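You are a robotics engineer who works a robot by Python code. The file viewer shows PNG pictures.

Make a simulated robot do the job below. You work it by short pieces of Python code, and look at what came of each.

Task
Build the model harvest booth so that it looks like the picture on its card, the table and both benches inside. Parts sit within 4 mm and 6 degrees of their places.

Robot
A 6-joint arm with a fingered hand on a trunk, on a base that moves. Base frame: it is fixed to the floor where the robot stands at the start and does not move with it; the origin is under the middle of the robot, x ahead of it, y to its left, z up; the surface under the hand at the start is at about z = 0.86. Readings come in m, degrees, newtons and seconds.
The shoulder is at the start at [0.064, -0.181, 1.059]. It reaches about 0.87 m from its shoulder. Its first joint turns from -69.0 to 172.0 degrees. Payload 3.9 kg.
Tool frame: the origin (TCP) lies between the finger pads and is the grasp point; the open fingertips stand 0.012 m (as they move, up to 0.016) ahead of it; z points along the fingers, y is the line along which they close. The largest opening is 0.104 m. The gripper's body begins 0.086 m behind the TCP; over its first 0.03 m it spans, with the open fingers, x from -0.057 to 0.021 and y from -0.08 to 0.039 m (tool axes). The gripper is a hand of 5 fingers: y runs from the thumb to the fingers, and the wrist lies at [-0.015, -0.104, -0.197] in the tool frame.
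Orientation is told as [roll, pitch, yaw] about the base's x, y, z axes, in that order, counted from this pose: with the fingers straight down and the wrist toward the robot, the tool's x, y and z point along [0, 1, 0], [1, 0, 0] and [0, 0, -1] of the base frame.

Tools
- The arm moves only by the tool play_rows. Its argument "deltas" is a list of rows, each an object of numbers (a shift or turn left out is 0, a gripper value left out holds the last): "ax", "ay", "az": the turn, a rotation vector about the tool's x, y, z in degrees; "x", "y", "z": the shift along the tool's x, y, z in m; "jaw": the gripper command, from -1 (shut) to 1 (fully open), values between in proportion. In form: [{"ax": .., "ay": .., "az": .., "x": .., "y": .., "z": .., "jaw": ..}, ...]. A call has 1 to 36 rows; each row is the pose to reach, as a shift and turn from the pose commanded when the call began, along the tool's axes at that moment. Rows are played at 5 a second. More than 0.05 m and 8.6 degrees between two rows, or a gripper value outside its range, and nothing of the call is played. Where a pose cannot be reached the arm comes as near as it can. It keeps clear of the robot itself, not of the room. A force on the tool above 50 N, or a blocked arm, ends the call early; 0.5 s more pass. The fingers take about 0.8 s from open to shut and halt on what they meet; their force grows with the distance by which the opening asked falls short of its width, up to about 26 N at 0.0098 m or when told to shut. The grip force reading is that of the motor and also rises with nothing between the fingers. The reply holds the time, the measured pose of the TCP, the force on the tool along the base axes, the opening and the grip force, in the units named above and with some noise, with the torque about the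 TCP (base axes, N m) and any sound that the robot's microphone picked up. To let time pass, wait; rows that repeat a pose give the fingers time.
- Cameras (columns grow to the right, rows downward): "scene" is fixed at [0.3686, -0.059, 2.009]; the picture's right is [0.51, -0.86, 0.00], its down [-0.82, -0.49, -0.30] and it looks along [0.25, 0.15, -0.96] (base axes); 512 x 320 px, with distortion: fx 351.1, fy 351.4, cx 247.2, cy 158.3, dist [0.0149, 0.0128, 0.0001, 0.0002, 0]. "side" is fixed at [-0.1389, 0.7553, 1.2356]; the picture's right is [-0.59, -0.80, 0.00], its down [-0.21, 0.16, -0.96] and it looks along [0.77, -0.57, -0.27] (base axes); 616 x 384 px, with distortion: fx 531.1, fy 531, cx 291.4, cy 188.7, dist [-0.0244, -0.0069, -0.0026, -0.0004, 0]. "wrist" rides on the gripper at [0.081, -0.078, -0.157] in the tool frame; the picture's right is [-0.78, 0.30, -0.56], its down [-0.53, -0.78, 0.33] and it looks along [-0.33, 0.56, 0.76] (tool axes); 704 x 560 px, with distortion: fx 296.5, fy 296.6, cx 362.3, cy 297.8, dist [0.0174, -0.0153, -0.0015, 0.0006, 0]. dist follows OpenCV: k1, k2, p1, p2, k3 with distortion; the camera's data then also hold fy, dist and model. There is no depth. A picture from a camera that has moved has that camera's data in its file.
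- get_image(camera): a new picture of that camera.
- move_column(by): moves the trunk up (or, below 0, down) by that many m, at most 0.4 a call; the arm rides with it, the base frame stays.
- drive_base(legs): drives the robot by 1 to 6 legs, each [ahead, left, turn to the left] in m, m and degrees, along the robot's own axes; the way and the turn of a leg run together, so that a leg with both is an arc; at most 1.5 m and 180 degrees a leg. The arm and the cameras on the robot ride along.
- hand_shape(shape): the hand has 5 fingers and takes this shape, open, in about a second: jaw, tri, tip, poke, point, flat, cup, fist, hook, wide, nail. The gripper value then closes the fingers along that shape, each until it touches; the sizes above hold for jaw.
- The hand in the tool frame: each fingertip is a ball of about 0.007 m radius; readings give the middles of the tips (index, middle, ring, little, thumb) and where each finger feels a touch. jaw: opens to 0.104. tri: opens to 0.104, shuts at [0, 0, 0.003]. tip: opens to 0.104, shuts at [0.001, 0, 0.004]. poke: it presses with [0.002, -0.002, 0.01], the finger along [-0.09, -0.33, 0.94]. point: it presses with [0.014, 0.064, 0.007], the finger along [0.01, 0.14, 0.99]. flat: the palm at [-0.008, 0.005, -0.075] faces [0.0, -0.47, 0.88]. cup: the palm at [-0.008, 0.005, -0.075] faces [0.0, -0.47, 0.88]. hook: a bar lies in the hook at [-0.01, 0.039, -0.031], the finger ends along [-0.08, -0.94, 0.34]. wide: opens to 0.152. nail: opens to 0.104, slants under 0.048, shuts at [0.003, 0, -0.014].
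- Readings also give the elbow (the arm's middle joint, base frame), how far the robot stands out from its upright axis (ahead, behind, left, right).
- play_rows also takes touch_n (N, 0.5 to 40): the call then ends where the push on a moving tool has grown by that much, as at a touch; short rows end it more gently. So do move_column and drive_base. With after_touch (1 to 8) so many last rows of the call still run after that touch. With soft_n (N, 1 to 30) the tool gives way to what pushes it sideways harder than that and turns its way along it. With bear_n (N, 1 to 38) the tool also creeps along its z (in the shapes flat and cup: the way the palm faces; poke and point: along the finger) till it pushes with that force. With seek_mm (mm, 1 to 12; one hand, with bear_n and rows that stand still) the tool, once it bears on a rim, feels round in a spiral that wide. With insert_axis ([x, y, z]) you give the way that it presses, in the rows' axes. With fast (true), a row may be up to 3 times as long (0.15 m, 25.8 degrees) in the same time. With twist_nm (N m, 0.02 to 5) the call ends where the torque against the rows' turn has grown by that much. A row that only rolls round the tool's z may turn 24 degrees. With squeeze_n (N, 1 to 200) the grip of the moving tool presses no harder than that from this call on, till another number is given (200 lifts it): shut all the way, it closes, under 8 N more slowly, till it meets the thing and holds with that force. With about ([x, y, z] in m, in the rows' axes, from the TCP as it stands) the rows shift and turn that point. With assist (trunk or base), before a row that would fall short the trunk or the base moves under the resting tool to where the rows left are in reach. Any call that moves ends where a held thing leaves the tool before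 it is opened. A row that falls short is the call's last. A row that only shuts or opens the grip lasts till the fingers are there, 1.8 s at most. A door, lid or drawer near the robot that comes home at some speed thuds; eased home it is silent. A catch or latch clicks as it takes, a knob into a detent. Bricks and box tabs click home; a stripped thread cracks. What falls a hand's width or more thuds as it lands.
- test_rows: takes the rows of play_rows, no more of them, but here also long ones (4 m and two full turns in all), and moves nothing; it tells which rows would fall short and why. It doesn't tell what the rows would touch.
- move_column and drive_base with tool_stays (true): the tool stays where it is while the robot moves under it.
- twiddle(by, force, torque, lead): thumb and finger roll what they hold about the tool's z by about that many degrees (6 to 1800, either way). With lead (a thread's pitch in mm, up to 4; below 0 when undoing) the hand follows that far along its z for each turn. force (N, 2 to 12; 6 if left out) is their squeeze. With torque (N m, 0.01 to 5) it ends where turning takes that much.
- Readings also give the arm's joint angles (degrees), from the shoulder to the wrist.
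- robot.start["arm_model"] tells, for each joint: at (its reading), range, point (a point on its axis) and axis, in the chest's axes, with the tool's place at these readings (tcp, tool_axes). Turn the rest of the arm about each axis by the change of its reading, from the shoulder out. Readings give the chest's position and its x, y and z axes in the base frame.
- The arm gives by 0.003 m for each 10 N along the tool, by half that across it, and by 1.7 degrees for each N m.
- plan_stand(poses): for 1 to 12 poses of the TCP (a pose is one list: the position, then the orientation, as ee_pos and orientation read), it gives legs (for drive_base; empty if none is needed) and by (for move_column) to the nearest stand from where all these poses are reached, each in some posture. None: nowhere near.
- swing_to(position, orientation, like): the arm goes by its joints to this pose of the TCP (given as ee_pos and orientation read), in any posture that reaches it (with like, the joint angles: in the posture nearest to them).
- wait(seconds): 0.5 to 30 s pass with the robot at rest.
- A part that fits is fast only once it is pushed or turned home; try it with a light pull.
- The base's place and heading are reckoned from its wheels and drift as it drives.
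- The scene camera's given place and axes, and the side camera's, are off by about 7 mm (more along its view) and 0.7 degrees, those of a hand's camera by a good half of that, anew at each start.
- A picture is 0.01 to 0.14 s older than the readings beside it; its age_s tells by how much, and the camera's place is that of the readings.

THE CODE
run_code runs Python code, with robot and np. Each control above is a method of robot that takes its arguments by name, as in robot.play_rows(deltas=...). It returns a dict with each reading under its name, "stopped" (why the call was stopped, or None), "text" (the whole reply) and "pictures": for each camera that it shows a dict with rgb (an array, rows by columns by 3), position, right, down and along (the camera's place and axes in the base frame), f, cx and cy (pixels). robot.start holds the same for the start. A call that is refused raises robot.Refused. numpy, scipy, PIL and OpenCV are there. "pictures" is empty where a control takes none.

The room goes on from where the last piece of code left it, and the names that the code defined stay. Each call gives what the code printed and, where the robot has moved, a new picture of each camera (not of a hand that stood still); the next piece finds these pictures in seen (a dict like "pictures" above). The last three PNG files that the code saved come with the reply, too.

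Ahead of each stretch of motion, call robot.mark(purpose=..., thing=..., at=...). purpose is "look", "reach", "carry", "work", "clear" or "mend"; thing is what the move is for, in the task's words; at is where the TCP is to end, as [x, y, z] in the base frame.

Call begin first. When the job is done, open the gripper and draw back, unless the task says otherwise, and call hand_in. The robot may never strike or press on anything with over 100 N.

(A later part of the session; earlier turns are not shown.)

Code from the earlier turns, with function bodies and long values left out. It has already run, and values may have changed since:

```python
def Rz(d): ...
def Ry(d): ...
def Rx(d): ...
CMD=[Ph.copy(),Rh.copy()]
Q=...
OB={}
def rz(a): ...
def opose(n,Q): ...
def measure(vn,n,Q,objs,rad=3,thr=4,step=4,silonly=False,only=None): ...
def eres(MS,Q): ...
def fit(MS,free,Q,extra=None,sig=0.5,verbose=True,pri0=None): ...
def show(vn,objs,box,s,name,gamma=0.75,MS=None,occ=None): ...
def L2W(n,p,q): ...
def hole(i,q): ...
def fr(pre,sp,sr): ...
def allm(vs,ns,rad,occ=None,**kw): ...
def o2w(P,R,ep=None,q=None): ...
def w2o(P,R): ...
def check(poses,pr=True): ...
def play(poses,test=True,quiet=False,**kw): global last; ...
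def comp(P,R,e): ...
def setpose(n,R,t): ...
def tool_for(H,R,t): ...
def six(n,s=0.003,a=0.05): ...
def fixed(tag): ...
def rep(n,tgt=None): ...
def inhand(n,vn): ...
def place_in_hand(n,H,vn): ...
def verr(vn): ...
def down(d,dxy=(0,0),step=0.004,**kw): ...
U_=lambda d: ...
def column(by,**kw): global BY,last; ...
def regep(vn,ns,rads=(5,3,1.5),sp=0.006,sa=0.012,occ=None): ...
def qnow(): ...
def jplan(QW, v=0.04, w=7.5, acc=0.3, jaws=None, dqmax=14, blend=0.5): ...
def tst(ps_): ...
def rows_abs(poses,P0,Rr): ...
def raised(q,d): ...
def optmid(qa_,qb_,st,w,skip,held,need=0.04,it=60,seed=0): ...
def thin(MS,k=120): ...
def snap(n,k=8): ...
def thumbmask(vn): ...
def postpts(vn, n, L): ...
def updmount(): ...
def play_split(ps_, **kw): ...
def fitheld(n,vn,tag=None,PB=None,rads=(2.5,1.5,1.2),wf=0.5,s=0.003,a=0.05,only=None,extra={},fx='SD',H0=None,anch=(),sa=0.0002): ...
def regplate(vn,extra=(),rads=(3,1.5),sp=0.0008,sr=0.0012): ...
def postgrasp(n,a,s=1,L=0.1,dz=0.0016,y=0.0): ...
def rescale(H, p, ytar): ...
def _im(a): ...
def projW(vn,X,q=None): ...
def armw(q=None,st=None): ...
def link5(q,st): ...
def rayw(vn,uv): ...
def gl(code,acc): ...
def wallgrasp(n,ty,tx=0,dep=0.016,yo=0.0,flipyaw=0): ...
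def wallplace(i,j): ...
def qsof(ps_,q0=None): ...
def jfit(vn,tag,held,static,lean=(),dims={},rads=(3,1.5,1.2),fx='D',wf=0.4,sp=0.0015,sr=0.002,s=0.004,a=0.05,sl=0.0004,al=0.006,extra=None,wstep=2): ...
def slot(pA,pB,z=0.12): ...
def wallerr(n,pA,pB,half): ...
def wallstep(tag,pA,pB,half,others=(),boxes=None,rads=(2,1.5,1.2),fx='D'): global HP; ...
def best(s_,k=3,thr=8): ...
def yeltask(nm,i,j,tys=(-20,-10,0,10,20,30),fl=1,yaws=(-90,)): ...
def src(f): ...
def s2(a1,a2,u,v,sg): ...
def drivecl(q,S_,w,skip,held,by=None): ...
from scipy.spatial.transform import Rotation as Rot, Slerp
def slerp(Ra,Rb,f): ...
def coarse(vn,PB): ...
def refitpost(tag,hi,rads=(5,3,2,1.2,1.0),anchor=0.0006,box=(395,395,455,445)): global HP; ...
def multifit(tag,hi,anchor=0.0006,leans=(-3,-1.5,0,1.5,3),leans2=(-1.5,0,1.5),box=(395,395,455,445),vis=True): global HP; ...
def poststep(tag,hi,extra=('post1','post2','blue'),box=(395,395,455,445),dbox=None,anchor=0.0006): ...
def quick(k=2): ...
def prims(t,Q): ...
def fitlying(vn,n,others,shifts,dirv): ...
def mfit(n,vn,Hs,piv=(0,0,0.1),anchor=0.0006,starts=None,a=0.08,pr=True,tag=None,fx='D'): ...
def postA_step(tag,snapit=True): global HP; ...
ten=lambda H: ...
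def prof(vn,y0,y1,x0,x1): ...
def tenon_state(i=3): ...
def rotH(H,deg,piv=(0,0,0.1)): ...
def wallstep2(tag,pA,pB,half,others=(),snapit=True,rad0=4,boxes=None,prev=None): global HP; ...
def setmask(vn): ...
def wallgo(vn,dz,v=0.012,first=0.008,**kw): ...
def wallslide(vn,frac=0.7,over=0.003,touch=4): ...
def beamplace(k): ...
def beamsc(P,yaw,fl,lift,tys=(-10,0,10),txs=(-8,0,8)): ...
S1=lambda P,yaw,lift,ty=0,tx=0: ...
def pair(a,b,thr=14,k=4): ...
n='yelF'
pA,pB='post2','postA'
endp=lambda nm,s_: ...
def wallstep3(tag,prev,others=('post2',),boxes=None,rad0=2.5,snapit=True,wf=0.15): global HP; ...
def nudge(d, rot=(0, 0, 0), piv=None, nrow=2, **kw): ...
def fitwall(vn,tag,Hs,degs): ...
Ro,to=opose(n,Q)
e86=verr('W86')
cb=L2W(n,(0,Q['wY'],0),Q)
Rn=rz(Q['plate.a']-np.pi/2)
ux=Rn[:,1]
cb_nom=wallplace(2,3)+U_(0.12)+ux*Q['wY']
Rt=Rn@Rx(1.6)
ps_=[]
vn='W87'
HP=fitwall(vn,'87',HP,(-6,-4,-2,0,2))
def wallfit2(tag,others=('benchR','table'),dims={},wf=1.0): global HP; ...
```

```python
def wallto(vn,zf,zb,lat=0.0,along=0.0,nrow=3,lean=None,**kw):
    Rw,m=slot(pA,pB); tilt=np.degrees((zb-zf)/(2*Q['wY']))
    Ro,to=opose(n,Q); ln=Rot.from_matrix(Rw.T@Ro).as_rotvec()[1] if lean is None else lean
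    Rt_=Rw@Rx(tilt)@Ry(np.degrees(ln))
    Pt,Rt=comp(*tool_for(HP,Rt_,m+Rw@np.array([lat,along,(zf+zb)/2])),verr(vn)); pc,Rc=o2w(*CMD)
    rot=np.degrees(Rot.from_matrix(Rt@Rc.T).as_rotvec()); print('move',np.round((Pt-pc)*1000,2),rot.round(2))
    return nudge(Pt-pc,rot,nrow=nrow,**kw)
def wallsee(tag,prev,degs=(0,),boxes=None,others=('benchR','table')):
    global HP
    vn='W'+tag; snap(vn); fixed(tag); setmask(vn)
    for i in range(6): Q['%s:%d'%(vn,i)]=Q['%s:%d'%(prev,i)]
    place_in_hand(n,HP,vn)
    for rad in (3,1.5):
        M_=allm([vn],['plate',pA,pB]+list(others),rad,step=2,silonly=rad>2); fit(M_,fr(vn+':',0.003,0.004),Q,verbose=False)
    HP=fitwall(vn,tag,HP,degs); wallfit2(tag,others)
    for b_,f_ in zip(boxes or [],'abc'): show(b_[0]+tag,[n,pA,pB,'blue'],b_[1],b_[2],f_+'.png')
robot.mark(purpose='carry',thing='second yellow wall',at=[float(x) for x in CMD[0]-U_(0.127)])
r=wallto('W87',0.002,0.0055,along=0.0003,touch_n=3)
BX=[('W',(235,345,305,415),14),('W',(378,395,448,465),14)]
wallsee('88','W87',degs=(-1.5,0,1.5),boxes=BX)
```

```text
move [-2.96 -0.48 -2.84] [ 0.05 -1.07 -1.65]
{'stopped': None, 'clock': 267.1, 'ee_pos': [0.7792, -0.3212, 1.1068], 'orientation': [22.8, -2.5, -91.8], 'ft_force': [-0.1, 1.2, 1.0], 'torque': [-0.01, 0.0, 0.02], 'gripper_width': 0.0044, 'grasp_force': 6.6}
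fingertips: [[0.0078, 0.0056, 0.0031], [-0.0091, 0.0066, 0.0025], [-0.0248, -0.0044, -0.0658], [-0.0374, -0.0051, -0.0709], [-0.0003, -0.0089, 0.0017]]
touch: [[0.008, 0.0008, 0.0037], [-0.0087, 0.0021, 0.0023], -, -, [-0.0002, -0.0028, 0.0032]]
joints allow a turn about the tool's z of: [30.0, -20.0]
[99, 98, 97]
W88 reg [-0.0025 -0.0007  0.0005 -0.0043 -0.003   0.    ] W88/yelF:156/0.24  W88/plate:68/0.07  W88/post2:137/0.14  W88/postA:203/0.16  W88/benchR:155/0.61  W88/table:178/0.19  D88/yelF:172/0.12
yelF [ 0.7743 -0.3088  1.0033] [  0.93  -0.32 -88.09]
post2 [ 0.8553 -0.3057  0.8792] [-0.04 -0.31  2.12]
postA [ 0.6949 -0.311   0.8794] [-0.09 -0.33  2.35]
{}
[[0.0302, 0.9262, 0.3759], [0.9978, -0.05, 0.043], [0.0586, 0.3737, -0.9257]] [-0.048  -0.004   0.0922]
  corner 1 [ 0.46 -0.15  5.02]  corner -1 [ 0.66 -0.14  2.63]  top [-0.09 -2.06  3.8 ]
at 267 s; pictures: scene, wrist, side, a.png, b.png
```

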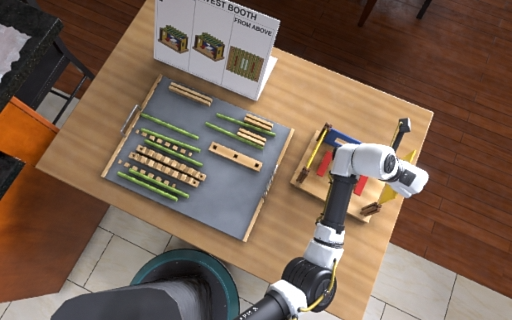

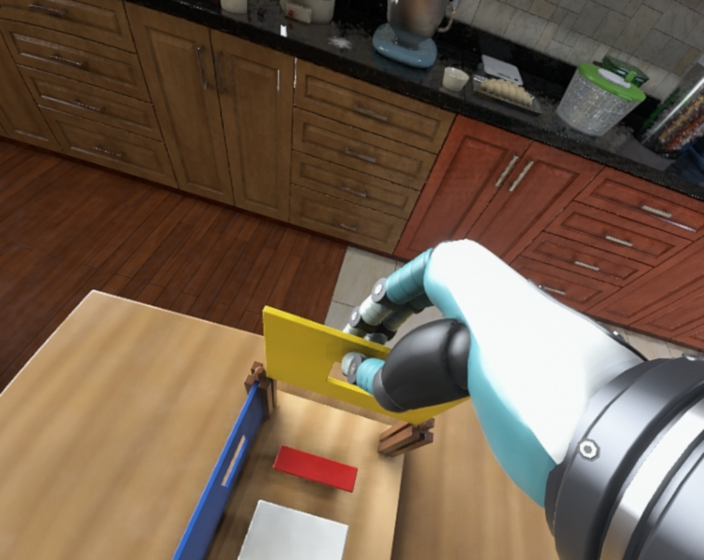

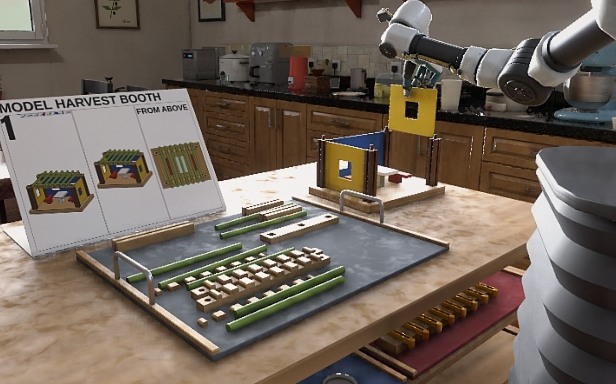

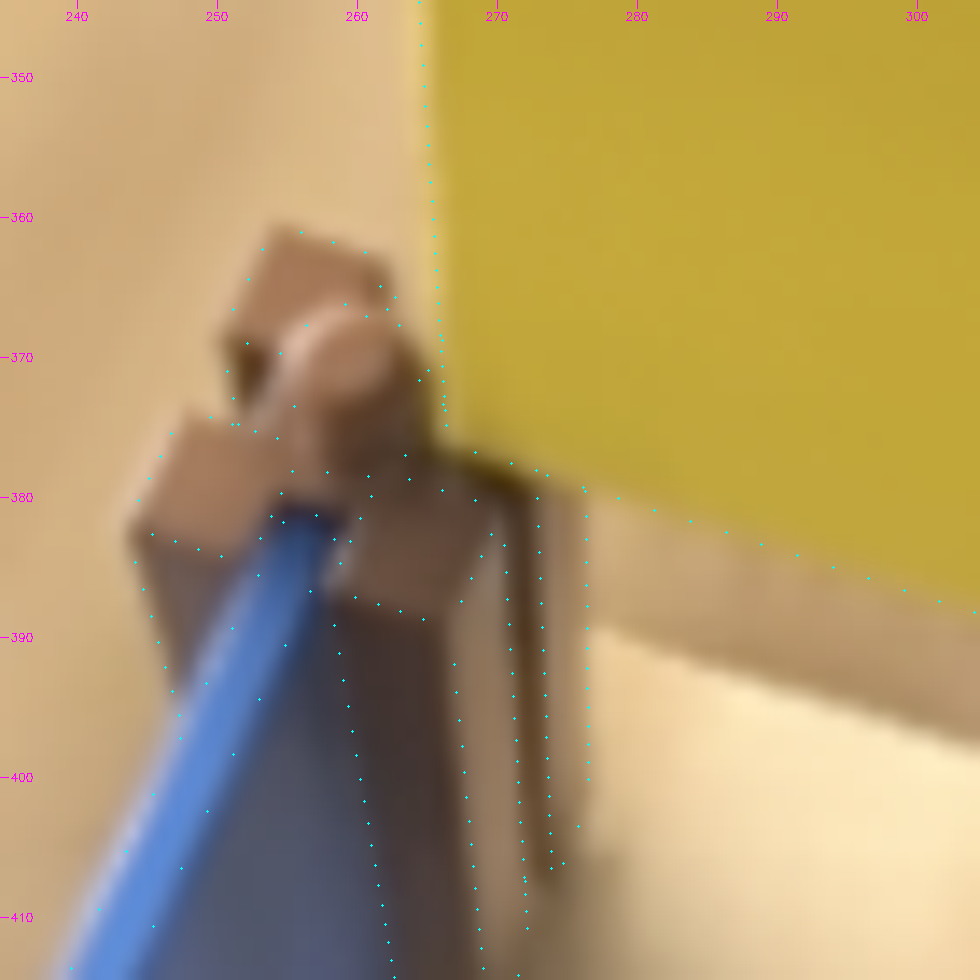

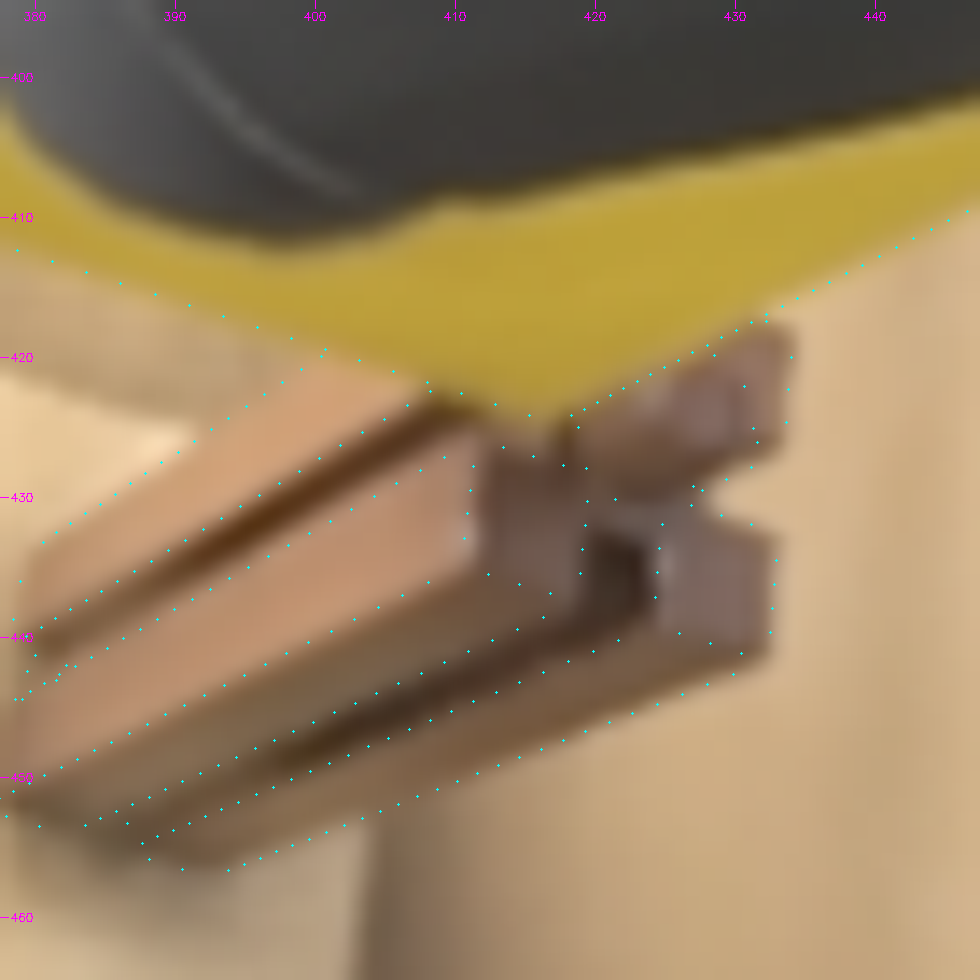

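```python
robot.mark(purpose='work',thing='second yellow wall',at=[float(x) for x in CMD[0]-U_(0.124)])
r=down(0.004,dxy=(0.0002,0.0005),step=0.0014,touch_n=2.5)
wallsee('89','W88',degs=(-1.5,0,1.5),boxes=BX)
```

```text
{'stopped': None, 'clock': 268.0, 'ee_pos': [0.7801, -0.3192, 1.1023], 'orientation': [22.9, -2.3, -92.0], 'ft_force': [-0.2, 0.0, 0.1], 'torque': [0.01, -0.02, 0.03], 'gripper_width': 0.0025, 'grasp_force': 6.9}
fingertips: [[0.0078, 0.0073, 0.0033], [-0.0091, 0.0066, 0.0025], [-0.0248, -0.0044, -0.0658], [-0.0374, -0.0051, -0.0709], [0.001, -0.0077, 0.0038]]
touch: [[0.0081, 0.0011, 0.0032], [-0.0092, 0.0013, 0.0028], -, -, [0.0014, -0.0028, 0.0022]]
joints allow a turn about the tool's z of: [30.0, -20.0]
[107, 107, 103]
W89 reg [-0.002  -0.0016  0.0016 -0.0007 -0.0071 -0.0011] W89/yelF:169/0.13  W89/plate:69/0.08  W89/post2:143/0.16  W89/postA:186/0.12  W89/benchR:149/0.56  W89/table:181/0.15  D89/yelF:165/0.14
yelF [ 0.7721 -0.306   1.0001] [ -0.22   0.49 -90.06]
post2 [ 0.8554 -0.3057  0.8792] [ 0.19 -0.46  2.08]
postA [ 0.6949 -0.3109  0.8794] [-0.03 -0.38  2.45]
{}
[[-0.0024, 0.9177, 0.3972], [0.9985, -0.0196, 0.0513], [0.0548, 0.3967, -0.9163]] [-0.0496 -0.0053  0.0911]
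  corner 1 [-0.28 -2.07  0.37]  corner -1 [-4.82 -2.    0.93]  top [-1.53 -1.61  0.64]
at 268 s; pictures: scene, wrist, side, a.png, b.png
```

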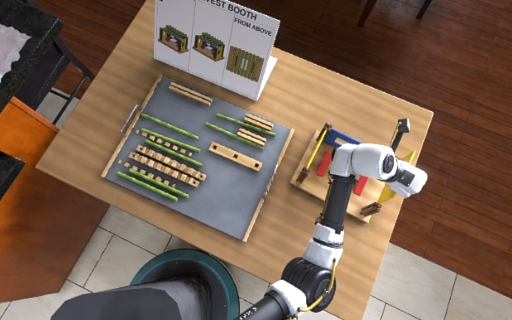

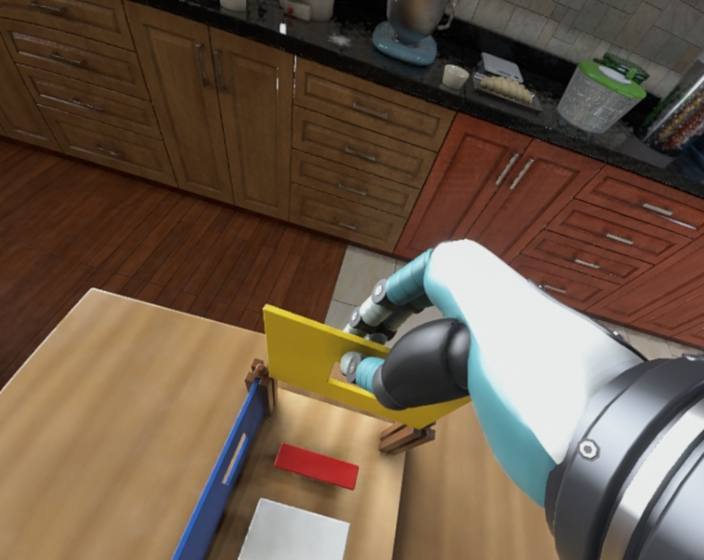

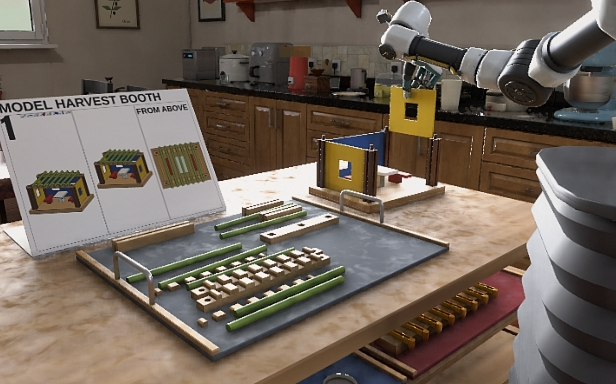

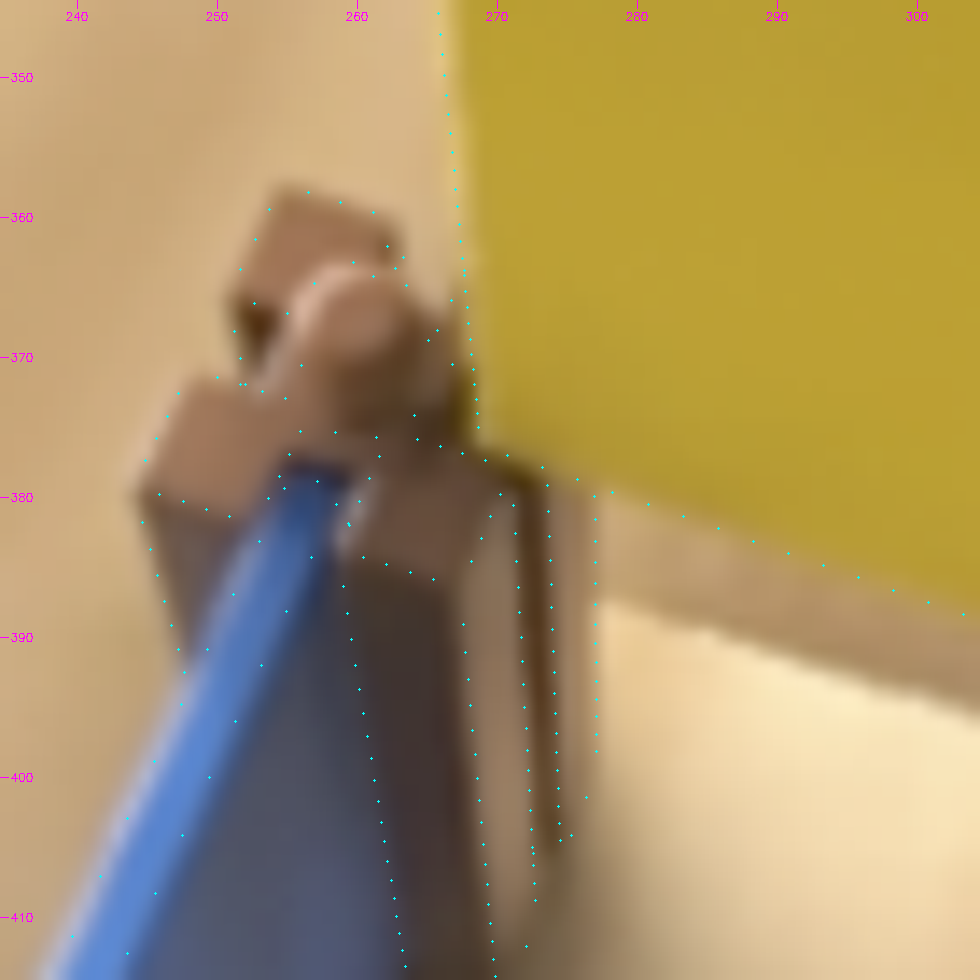

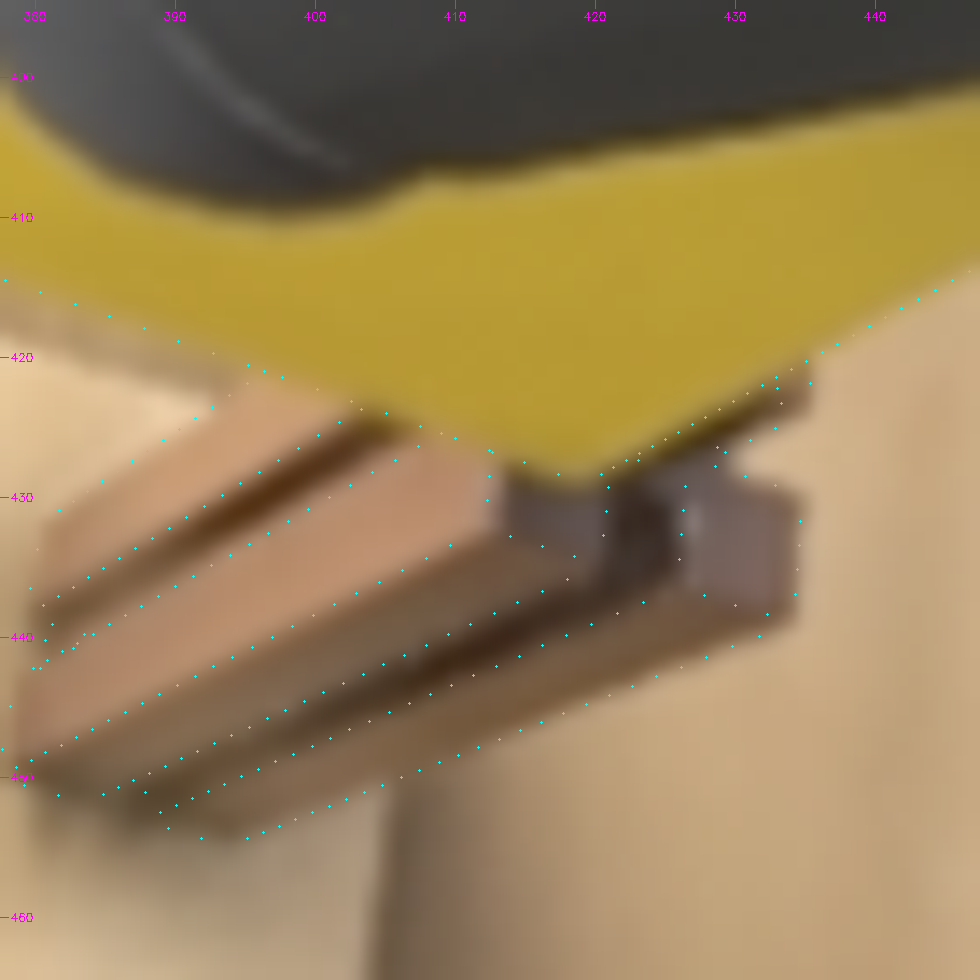

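```python
Ro,to=opose(n,Q); cf=L2W(n,(0,-Q['wY'],0),Q); ax=Ro[:,0]*np.array([1,1,0])
r=nudge((0.0004,0,0.0003),ax*(-1.7),piv=cf,nrow=3,touch_n=2.5)
wallsee('90','W89',degs=(-1.5,0,1.5),boxes=BX)
```

```text
{'stopped': None, 'clock': 269.1, 'ee_pos': [0.7838, -0.3194, 1.0997], 'orientation': [21.2, -2.6, -92.1], 'ft_force': [0.2, 0.5, 0.2], 'torque': [-0.01, 0.02, -0.05], 'gripper_width': 0.0025, 'grasp_force': 6.7}
fingertips: [[0.0078, 0.0073, 0.0033], [-0.0091, 0.0066, 0.0025], [-0.0248, -0.0044, -0.0658], [-0.0374, -0.0051, -0.0709], [0.001, -0.0077, 0.0038]]
touch: [[0.0076, 0.0021, 0.0031], [-0.0092, 0.0016, 0.0032], -, -, [0.001, -0.0024, 0.0031]]
joints allow a turn about the tool's z of: [30.0, -30.0]
[107, 107, 107]
W90 reg [-0.0033 -0.0002  0.0002 -0.0027 -0.0049 -0.0019] W90/yelF:173/0.15  W90/plate:103/0.10  W90/post2:138/0.15  W90/postA:196/0.12  W90/benchR:154/0.53  W90/table:182/0.19  D90/yelF:169/0.17
yelF [ 0.7726 -0.3062  0.9972] [ -1.84   0.5  -90.08]
post2 [ 0.855  -0.3058  0.8791] [ 0.1  -0.37  1.89]
postA [ 0.6949 -0.3109  0.8794] [-0.   -0.34  2.46]
{}
[[-0.0029, 0.9186, 0.3951], [0.9983, -0.0204, 0.055], [0.0586, 0.3946, -0.917]] [-0.0495 -0.0057  0.0913]
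  corner 1 [ 0.   -1.64 -4.63]  corner -1 [-4.62 -1.49  0.11]  top [-1.15  2.19 -2.32]
at 269 s; pictures: scene, wrist, side, a.png, b.png
```

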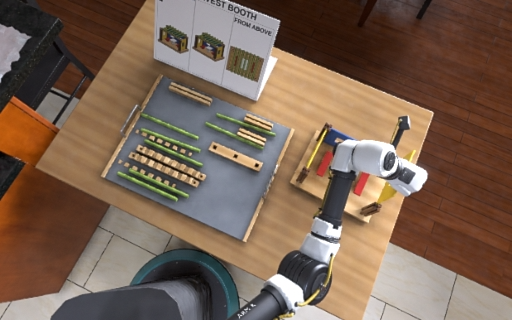

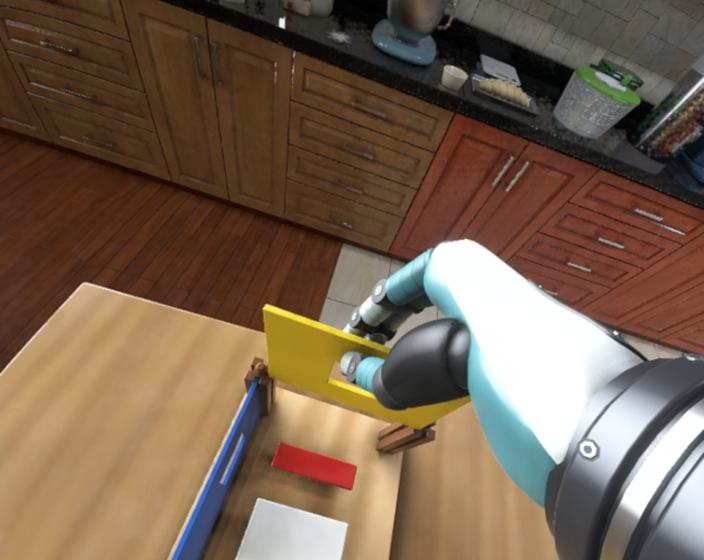

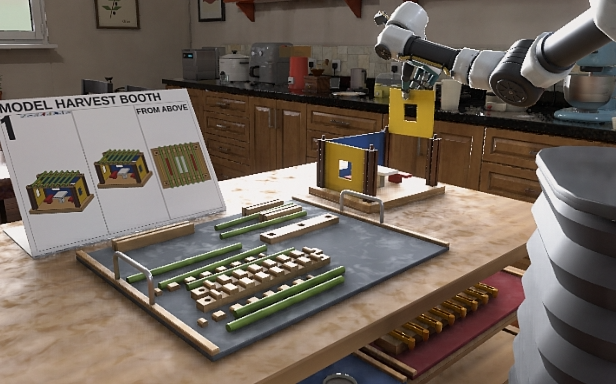

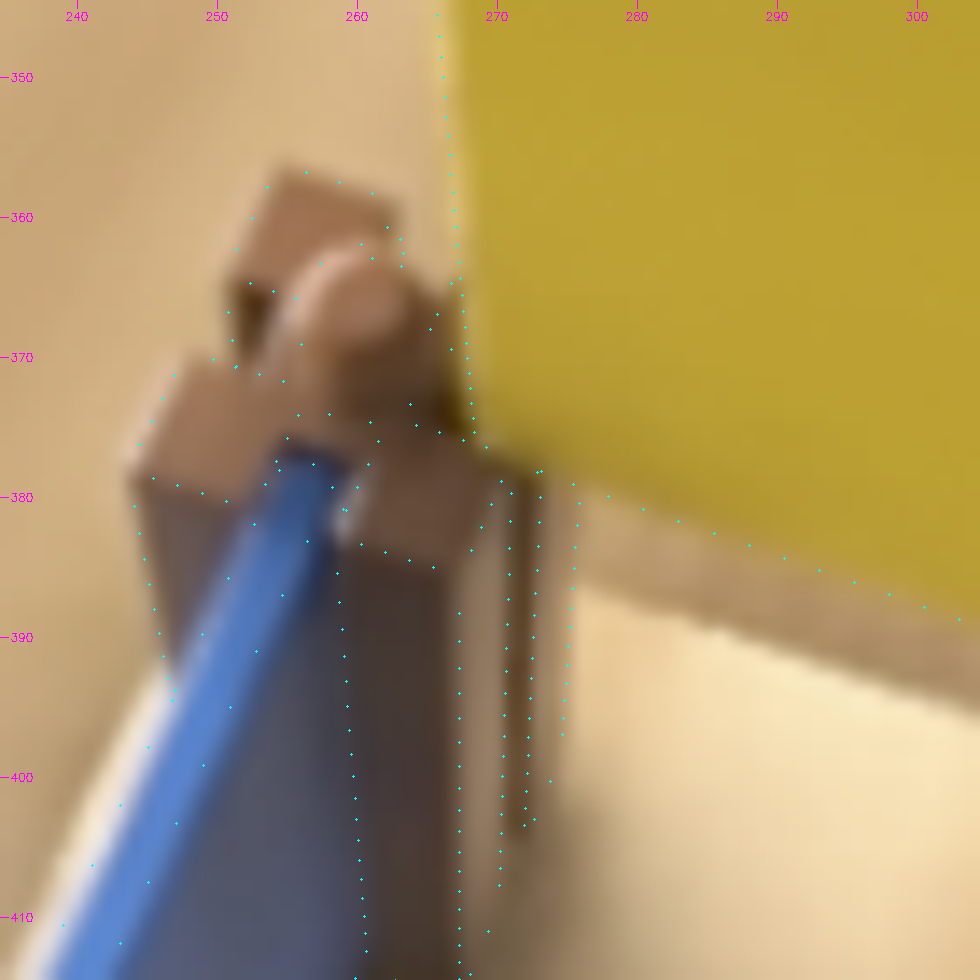

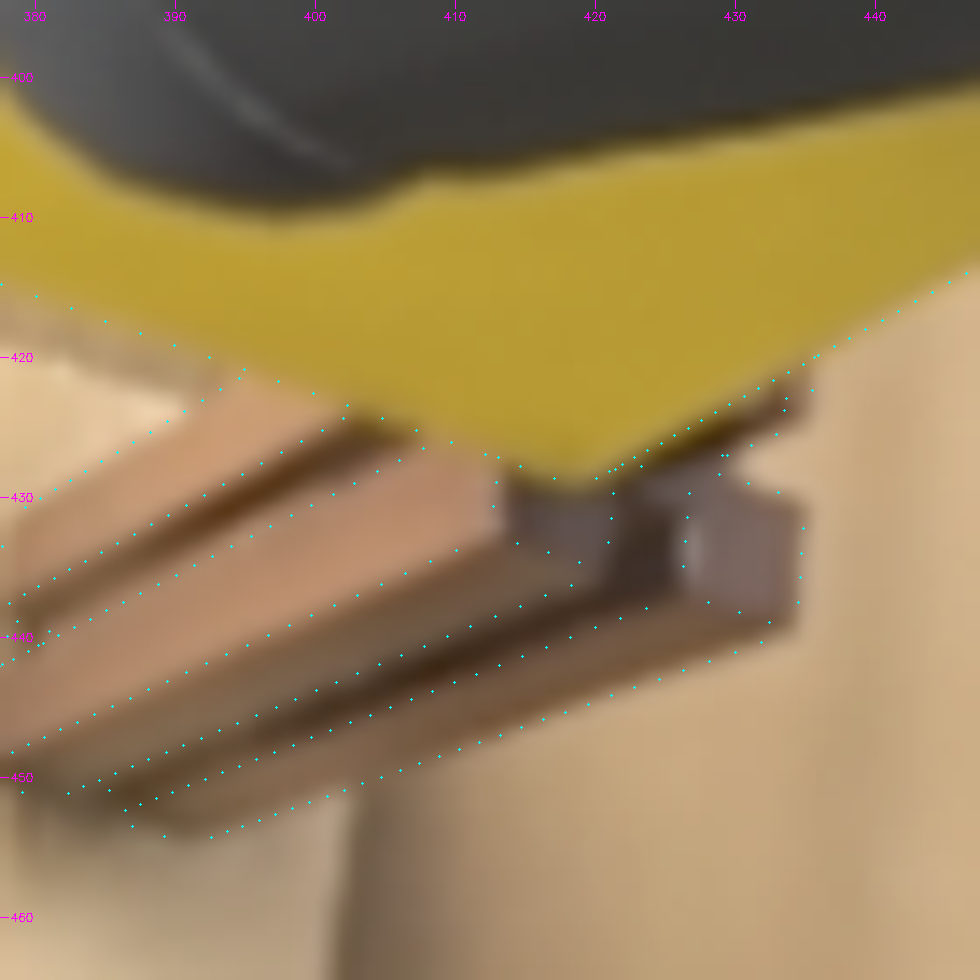

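```python
cb=L2W(n,(0,Q['wY'],0),Q); pc,Rc=o2w(*CMD); ps_=[]
for t,dx,dz in ((0,0.0008,0.001),(0.3,0.0014,0.0012),(0.7,0.0015,0.0012),(1,0.0015,0.001)):
    Rd=Rz(1.75*t); ps_.append((*w2o(cb+Rd@(pc-cb)+[dx,0,dz],Rd@Rc),None))
r=play(ps_,touch_n=2.5)
wallsee('91','W90',degs=(-1.5,0,1.5),boxes=BX)
```

```text
{'stopped': None, 'clock': 270.3, 'ee_pos': [0.7843, -0.3232, 1.1011], 'orientation': [21.1, -2.5, -90.1], 'ft_force': [0.3, 0.1, -0.4], 'torque': [0.01, -0.01, 0.01], 'gripper_width': 0.0025, 'grasp_force': 6.6}
fingertips: [[0.0078, 0.0073, 0.0033], [-0.0091, 0.0066, 0.0025], [-0.0248, -0.0044, -0.0658], [-0.0374, -0.0051, -0.0709], [0.001, -0.0077, 0.0038]]
touch: [[0.0078, 0.0019, 0.003], [-0.0098, 0.0027, 0.0029], -, -, [0.001, -0.0031, 0.0028]]
joints allow a turn about the tool's z of: [30.0, -20.0]
[108, 107, 105]
W91 reg [-0.0018 -0.0007 -0.0011 -0.0021 -0.004  -0.0036] W91/yelF:172/0.13  W91/plate:103/0.09  W91/post2:136/0.21  W91/postA:212/0.14  W91/benchR:150/0.55  W91/table:179/0.15  D91/yelF:171/0.13
yelF [ 0.7741 -0.3086  0.998 ] [ -1.97   0.52 -88.23]
post2 [ 0.8551 -0.3058  0.879 ] [ 0.07 -0.41  1.85]
postA [ 0.6948 -0.3109  0.8794] [-0.12 -0.24  2.28]
{}
[[-0.0029, 0.9191, 0.3939], [0.9982, -0.021, 0.0565], [0.0602, 0.3934, -0.9174]] [-0.0495 -0.0058  0.0914]
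  corner 1 [ 0.12 -0.27 -4.02]  corner -1 [ 0.4  -0.18  1.04]  top [ 1.32  3.83 -1.57]
at 270 s; pictures: scene, wrist, side, a.png, b.png
```

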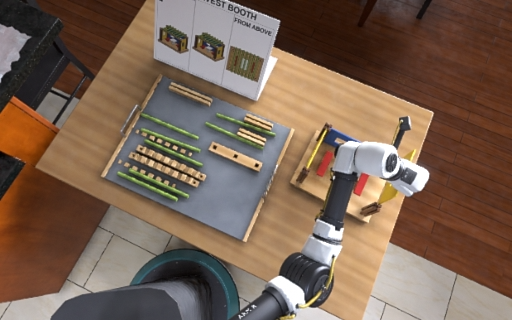

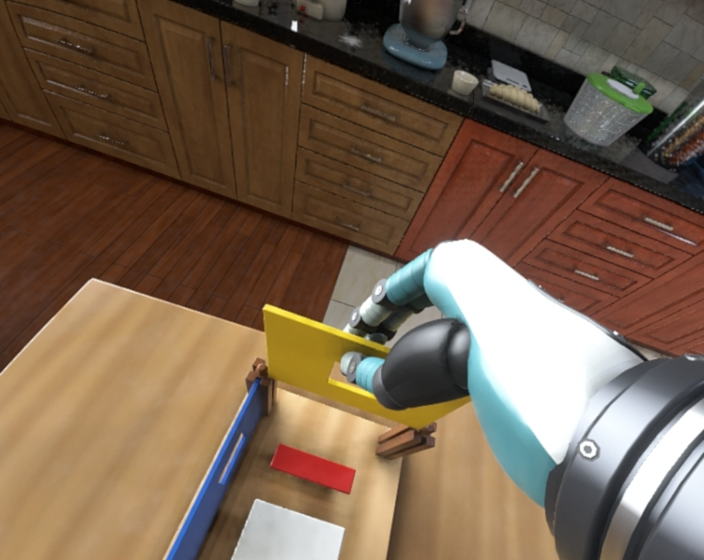

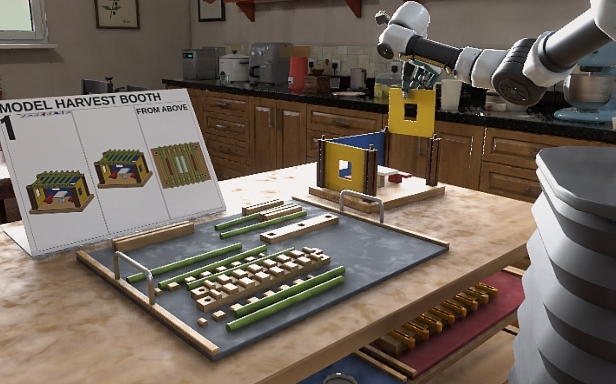

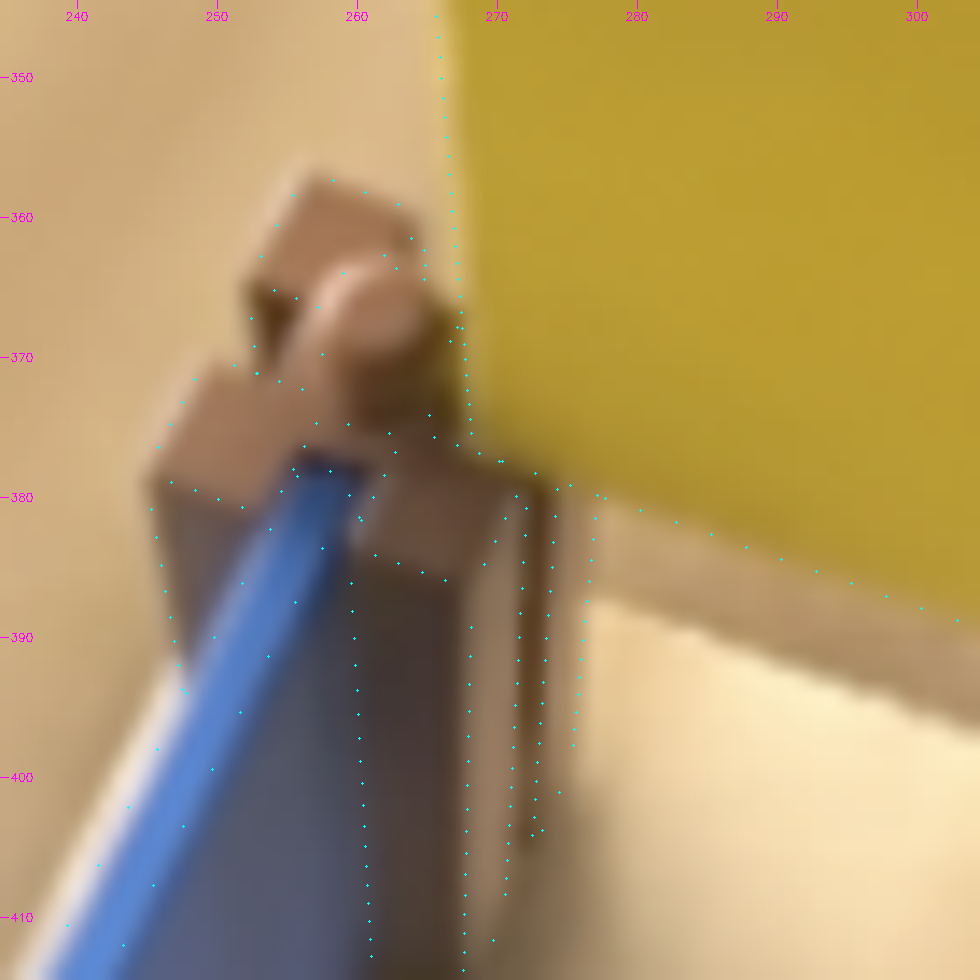

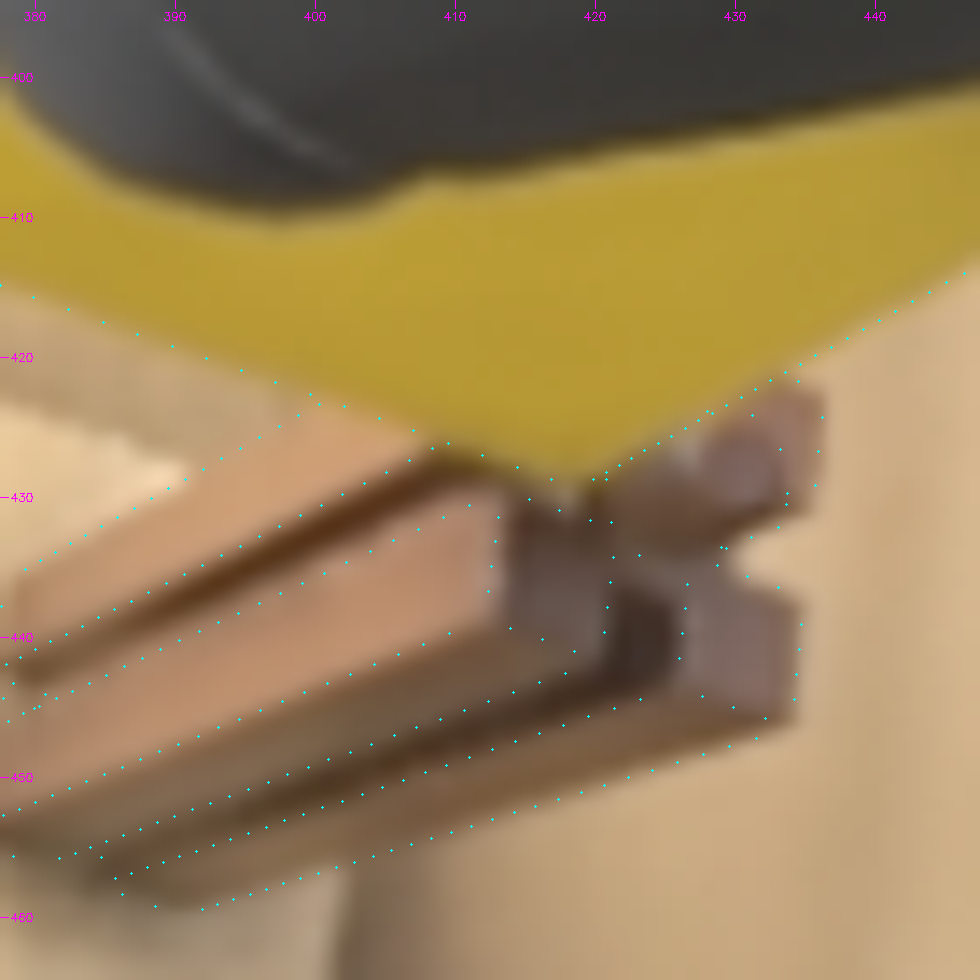

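```python
r=down(0.004,step=0.002,touch_n=2.5)
wallsee('92','W91',degs=(-1.5,0,1.5),boxes=BX)
```

```text
{'stopped': None, 'clock': 271.1, 'ee_pos': [0.784, -0.3228, 1.0975], 'orientation': [21.0, -2.5, -90.2], 'ft_force': [0.4, -0.3, -0.4], 'torque': [0.02, -0.02, 0.0], 'gripper_width': 0.0025, 'grasp_force': 6.8}
fingertips: [[0.0078, 0.0073, 0.0033], [-0.0091, 0.0066, 0.0025], [-0.0248, -0.0044, -0.0658], [-0.0374, -0.0051, -0.0709], [0.001, -0.0077, 0.0038]]
touch: [[0.0077, 0.0027, 0.0032], [-0.0094, 0.0013, 0.0027], -, -, [0.0013, -0.0034, 0.0034]]
joints allow a turn about the tool's z of: [30.0, -30.0]
[108, 107, 107]
W92 reg [-0.0021 -0.0014  0.0008 -0.0024 -0.0051 -0.0017] W92/yelF:170/0.12  W92/plate:104/0.10  W92/post2:143/0.16  W92/postA:215/0.12  W92/benchR:162/0.53  W92/table:180/0.16  D92/yelF:166/0.15
yelF [ 0.7737 -0.3085  0.9946] [ -1.88   0.8  -88.16]
post2 [ 0.8551 -0.3058  0.879 ] [ 0.12 -0.4   1.9 ]
postA [ 0.6947 -0.3109  0.8795] [-0.05 -0.32  2.31]
{}
[[-0.003, 0.9197, 0.3925], [0.9979, -0.0227, 0.0607], [0.0647, 0.3919, -0.9177]] [-0.0492 -0.0062  0.0912]
  corner 1 [-0.17 -0.41 -7.26]  corner -1 [ 0.29 -0.33 -2.42]  top [ 1.7   3.51 -4.91]
at 271 s; pictures: scene, wrist, side, a.png, b.png
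```

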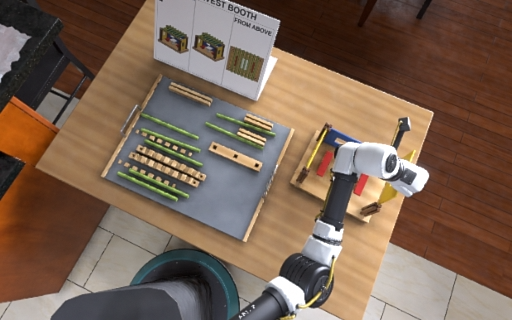

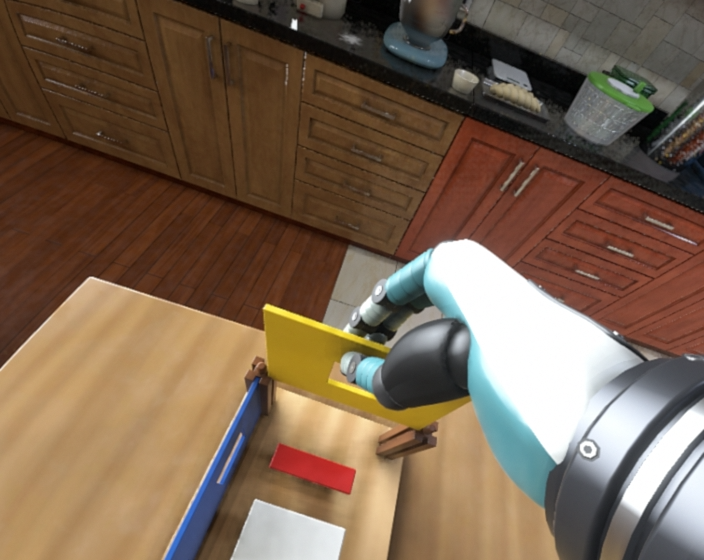

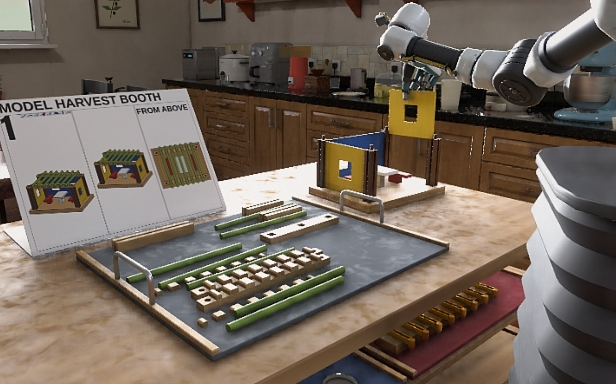

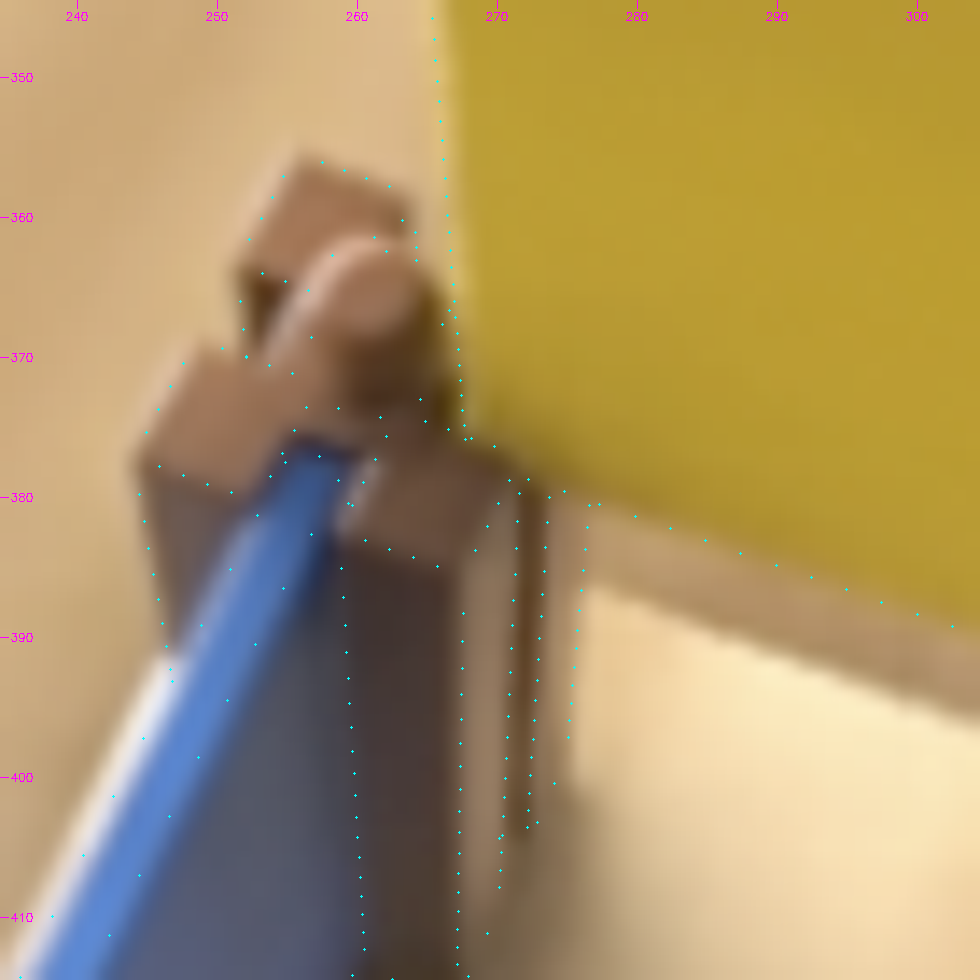

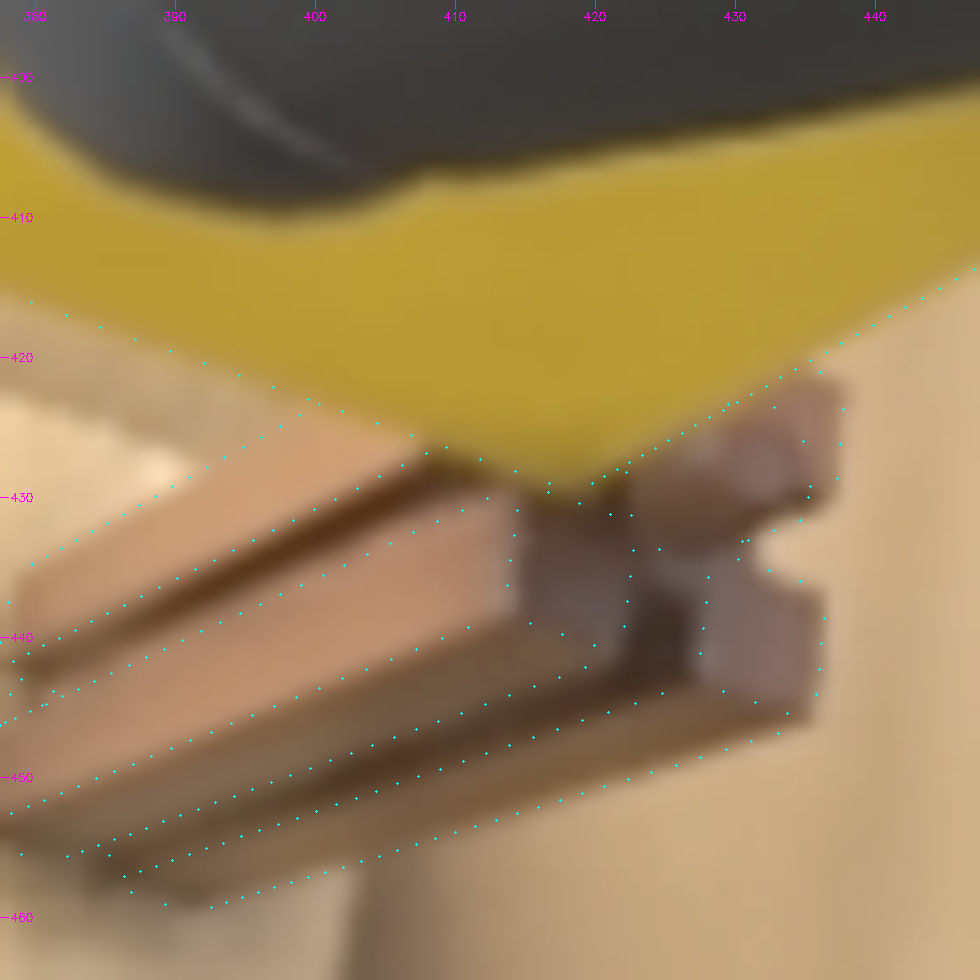

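```python
ps_=wallslide('W92',frac=0.95,over=0.003)
r=play(ps_,touch_n=4)
vn='W93'; snap(vn); fixed('93'); setmask(vn)
for i in range(6): Q['W93:%d'%i]=[-0.001,-0.001,0,0,-0.002,0][i]
place_in_hand(n,HP,vn)
for rad in (4,2,1.5):
    M_=allm([vn],['plate',pA,pB,'table','blue'],rad,step=2,silonly=rad>2); fit(M_,fr(vn+':',0.003,0.004),Q,verbose=False)
place_in_hand(n,HP,vn); HP=fitwall(vn,'93',HP,(-1.5,0,1.5)); rep(n)
print('bottom above plate',[(L2W(n,(0,s_*Q['wY'],0),Q)[2]-Q['zp'])*1000 for s_ in(1,-1)])
show(vn,[n,pA,pB,'plate','blue'],(180,230,560,520),3,'a.png'); show('D93',[n,pA,pB,'post1','postB'],(305,100,450,205),8,'b.png')
```

```text
rows 22 margin 25 slack 0.046 elbow z 1.142 max dq 2 err 0.0000 end q [ 25.  50.   0.  54.  -1. -78. 111.]
  clear {'ring': (0.012, 'postA', 26), 'palm': (0.025, 'postA', 28)}
rows 29 margin 25 slack 0.041 elbow z 1.138 max dq 2 err 0.0000 end q [ 25.  49.   0.  52.  -2. -76. 111.]
{'stopped': "stopped in row 29: the force on the tool changed by as much as was asked; the commanded pose now lies on the row's line, as far along as the tool got", 'clock': 278.1, 'ee_pos': [0.782, -0.3211, 0.9819], 'orientation': [22.8, -3.4, -90.8], 'ft_force': [-0.9, -0.2, 0.0], 'torque': [-0.02, 0.01, 0.01], 'gripper_width': 0.0028, 'grasp_force': 10.1}
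fingertips: [[0.0081, 0.0058, 0.0031], [-0.0091, 0.0066, 0.0025], [-0.0248, -0.0044, -0.0658], [-0.0374, -0.0051, -0.0709], [0.0007, -0.0083, 0.0029]]
touch: [[0.0083, 0.0024, 0.0029], [-0.0095, 0.0017, 0.0027], -, -, [-0.0005, -0.0025, 0.0028]]
joints allow a turn about the tool's z of: [20.0, -90.0]
stopped in row 29: the force on the tool changed by as much as was asked; the commanded pose now lies on the row's line, as far along as the tool got
[47, 72, 67]
yelF [ 0.7749 -0.3081  0.8797] [ -0.03   0.41 -88.58]
bottom above plate [np.float64(0.1838825577349379), np.float64(0.2547728737032351)]
at 278 s; pictures: scene, wrist, side, a.png, b.png
```

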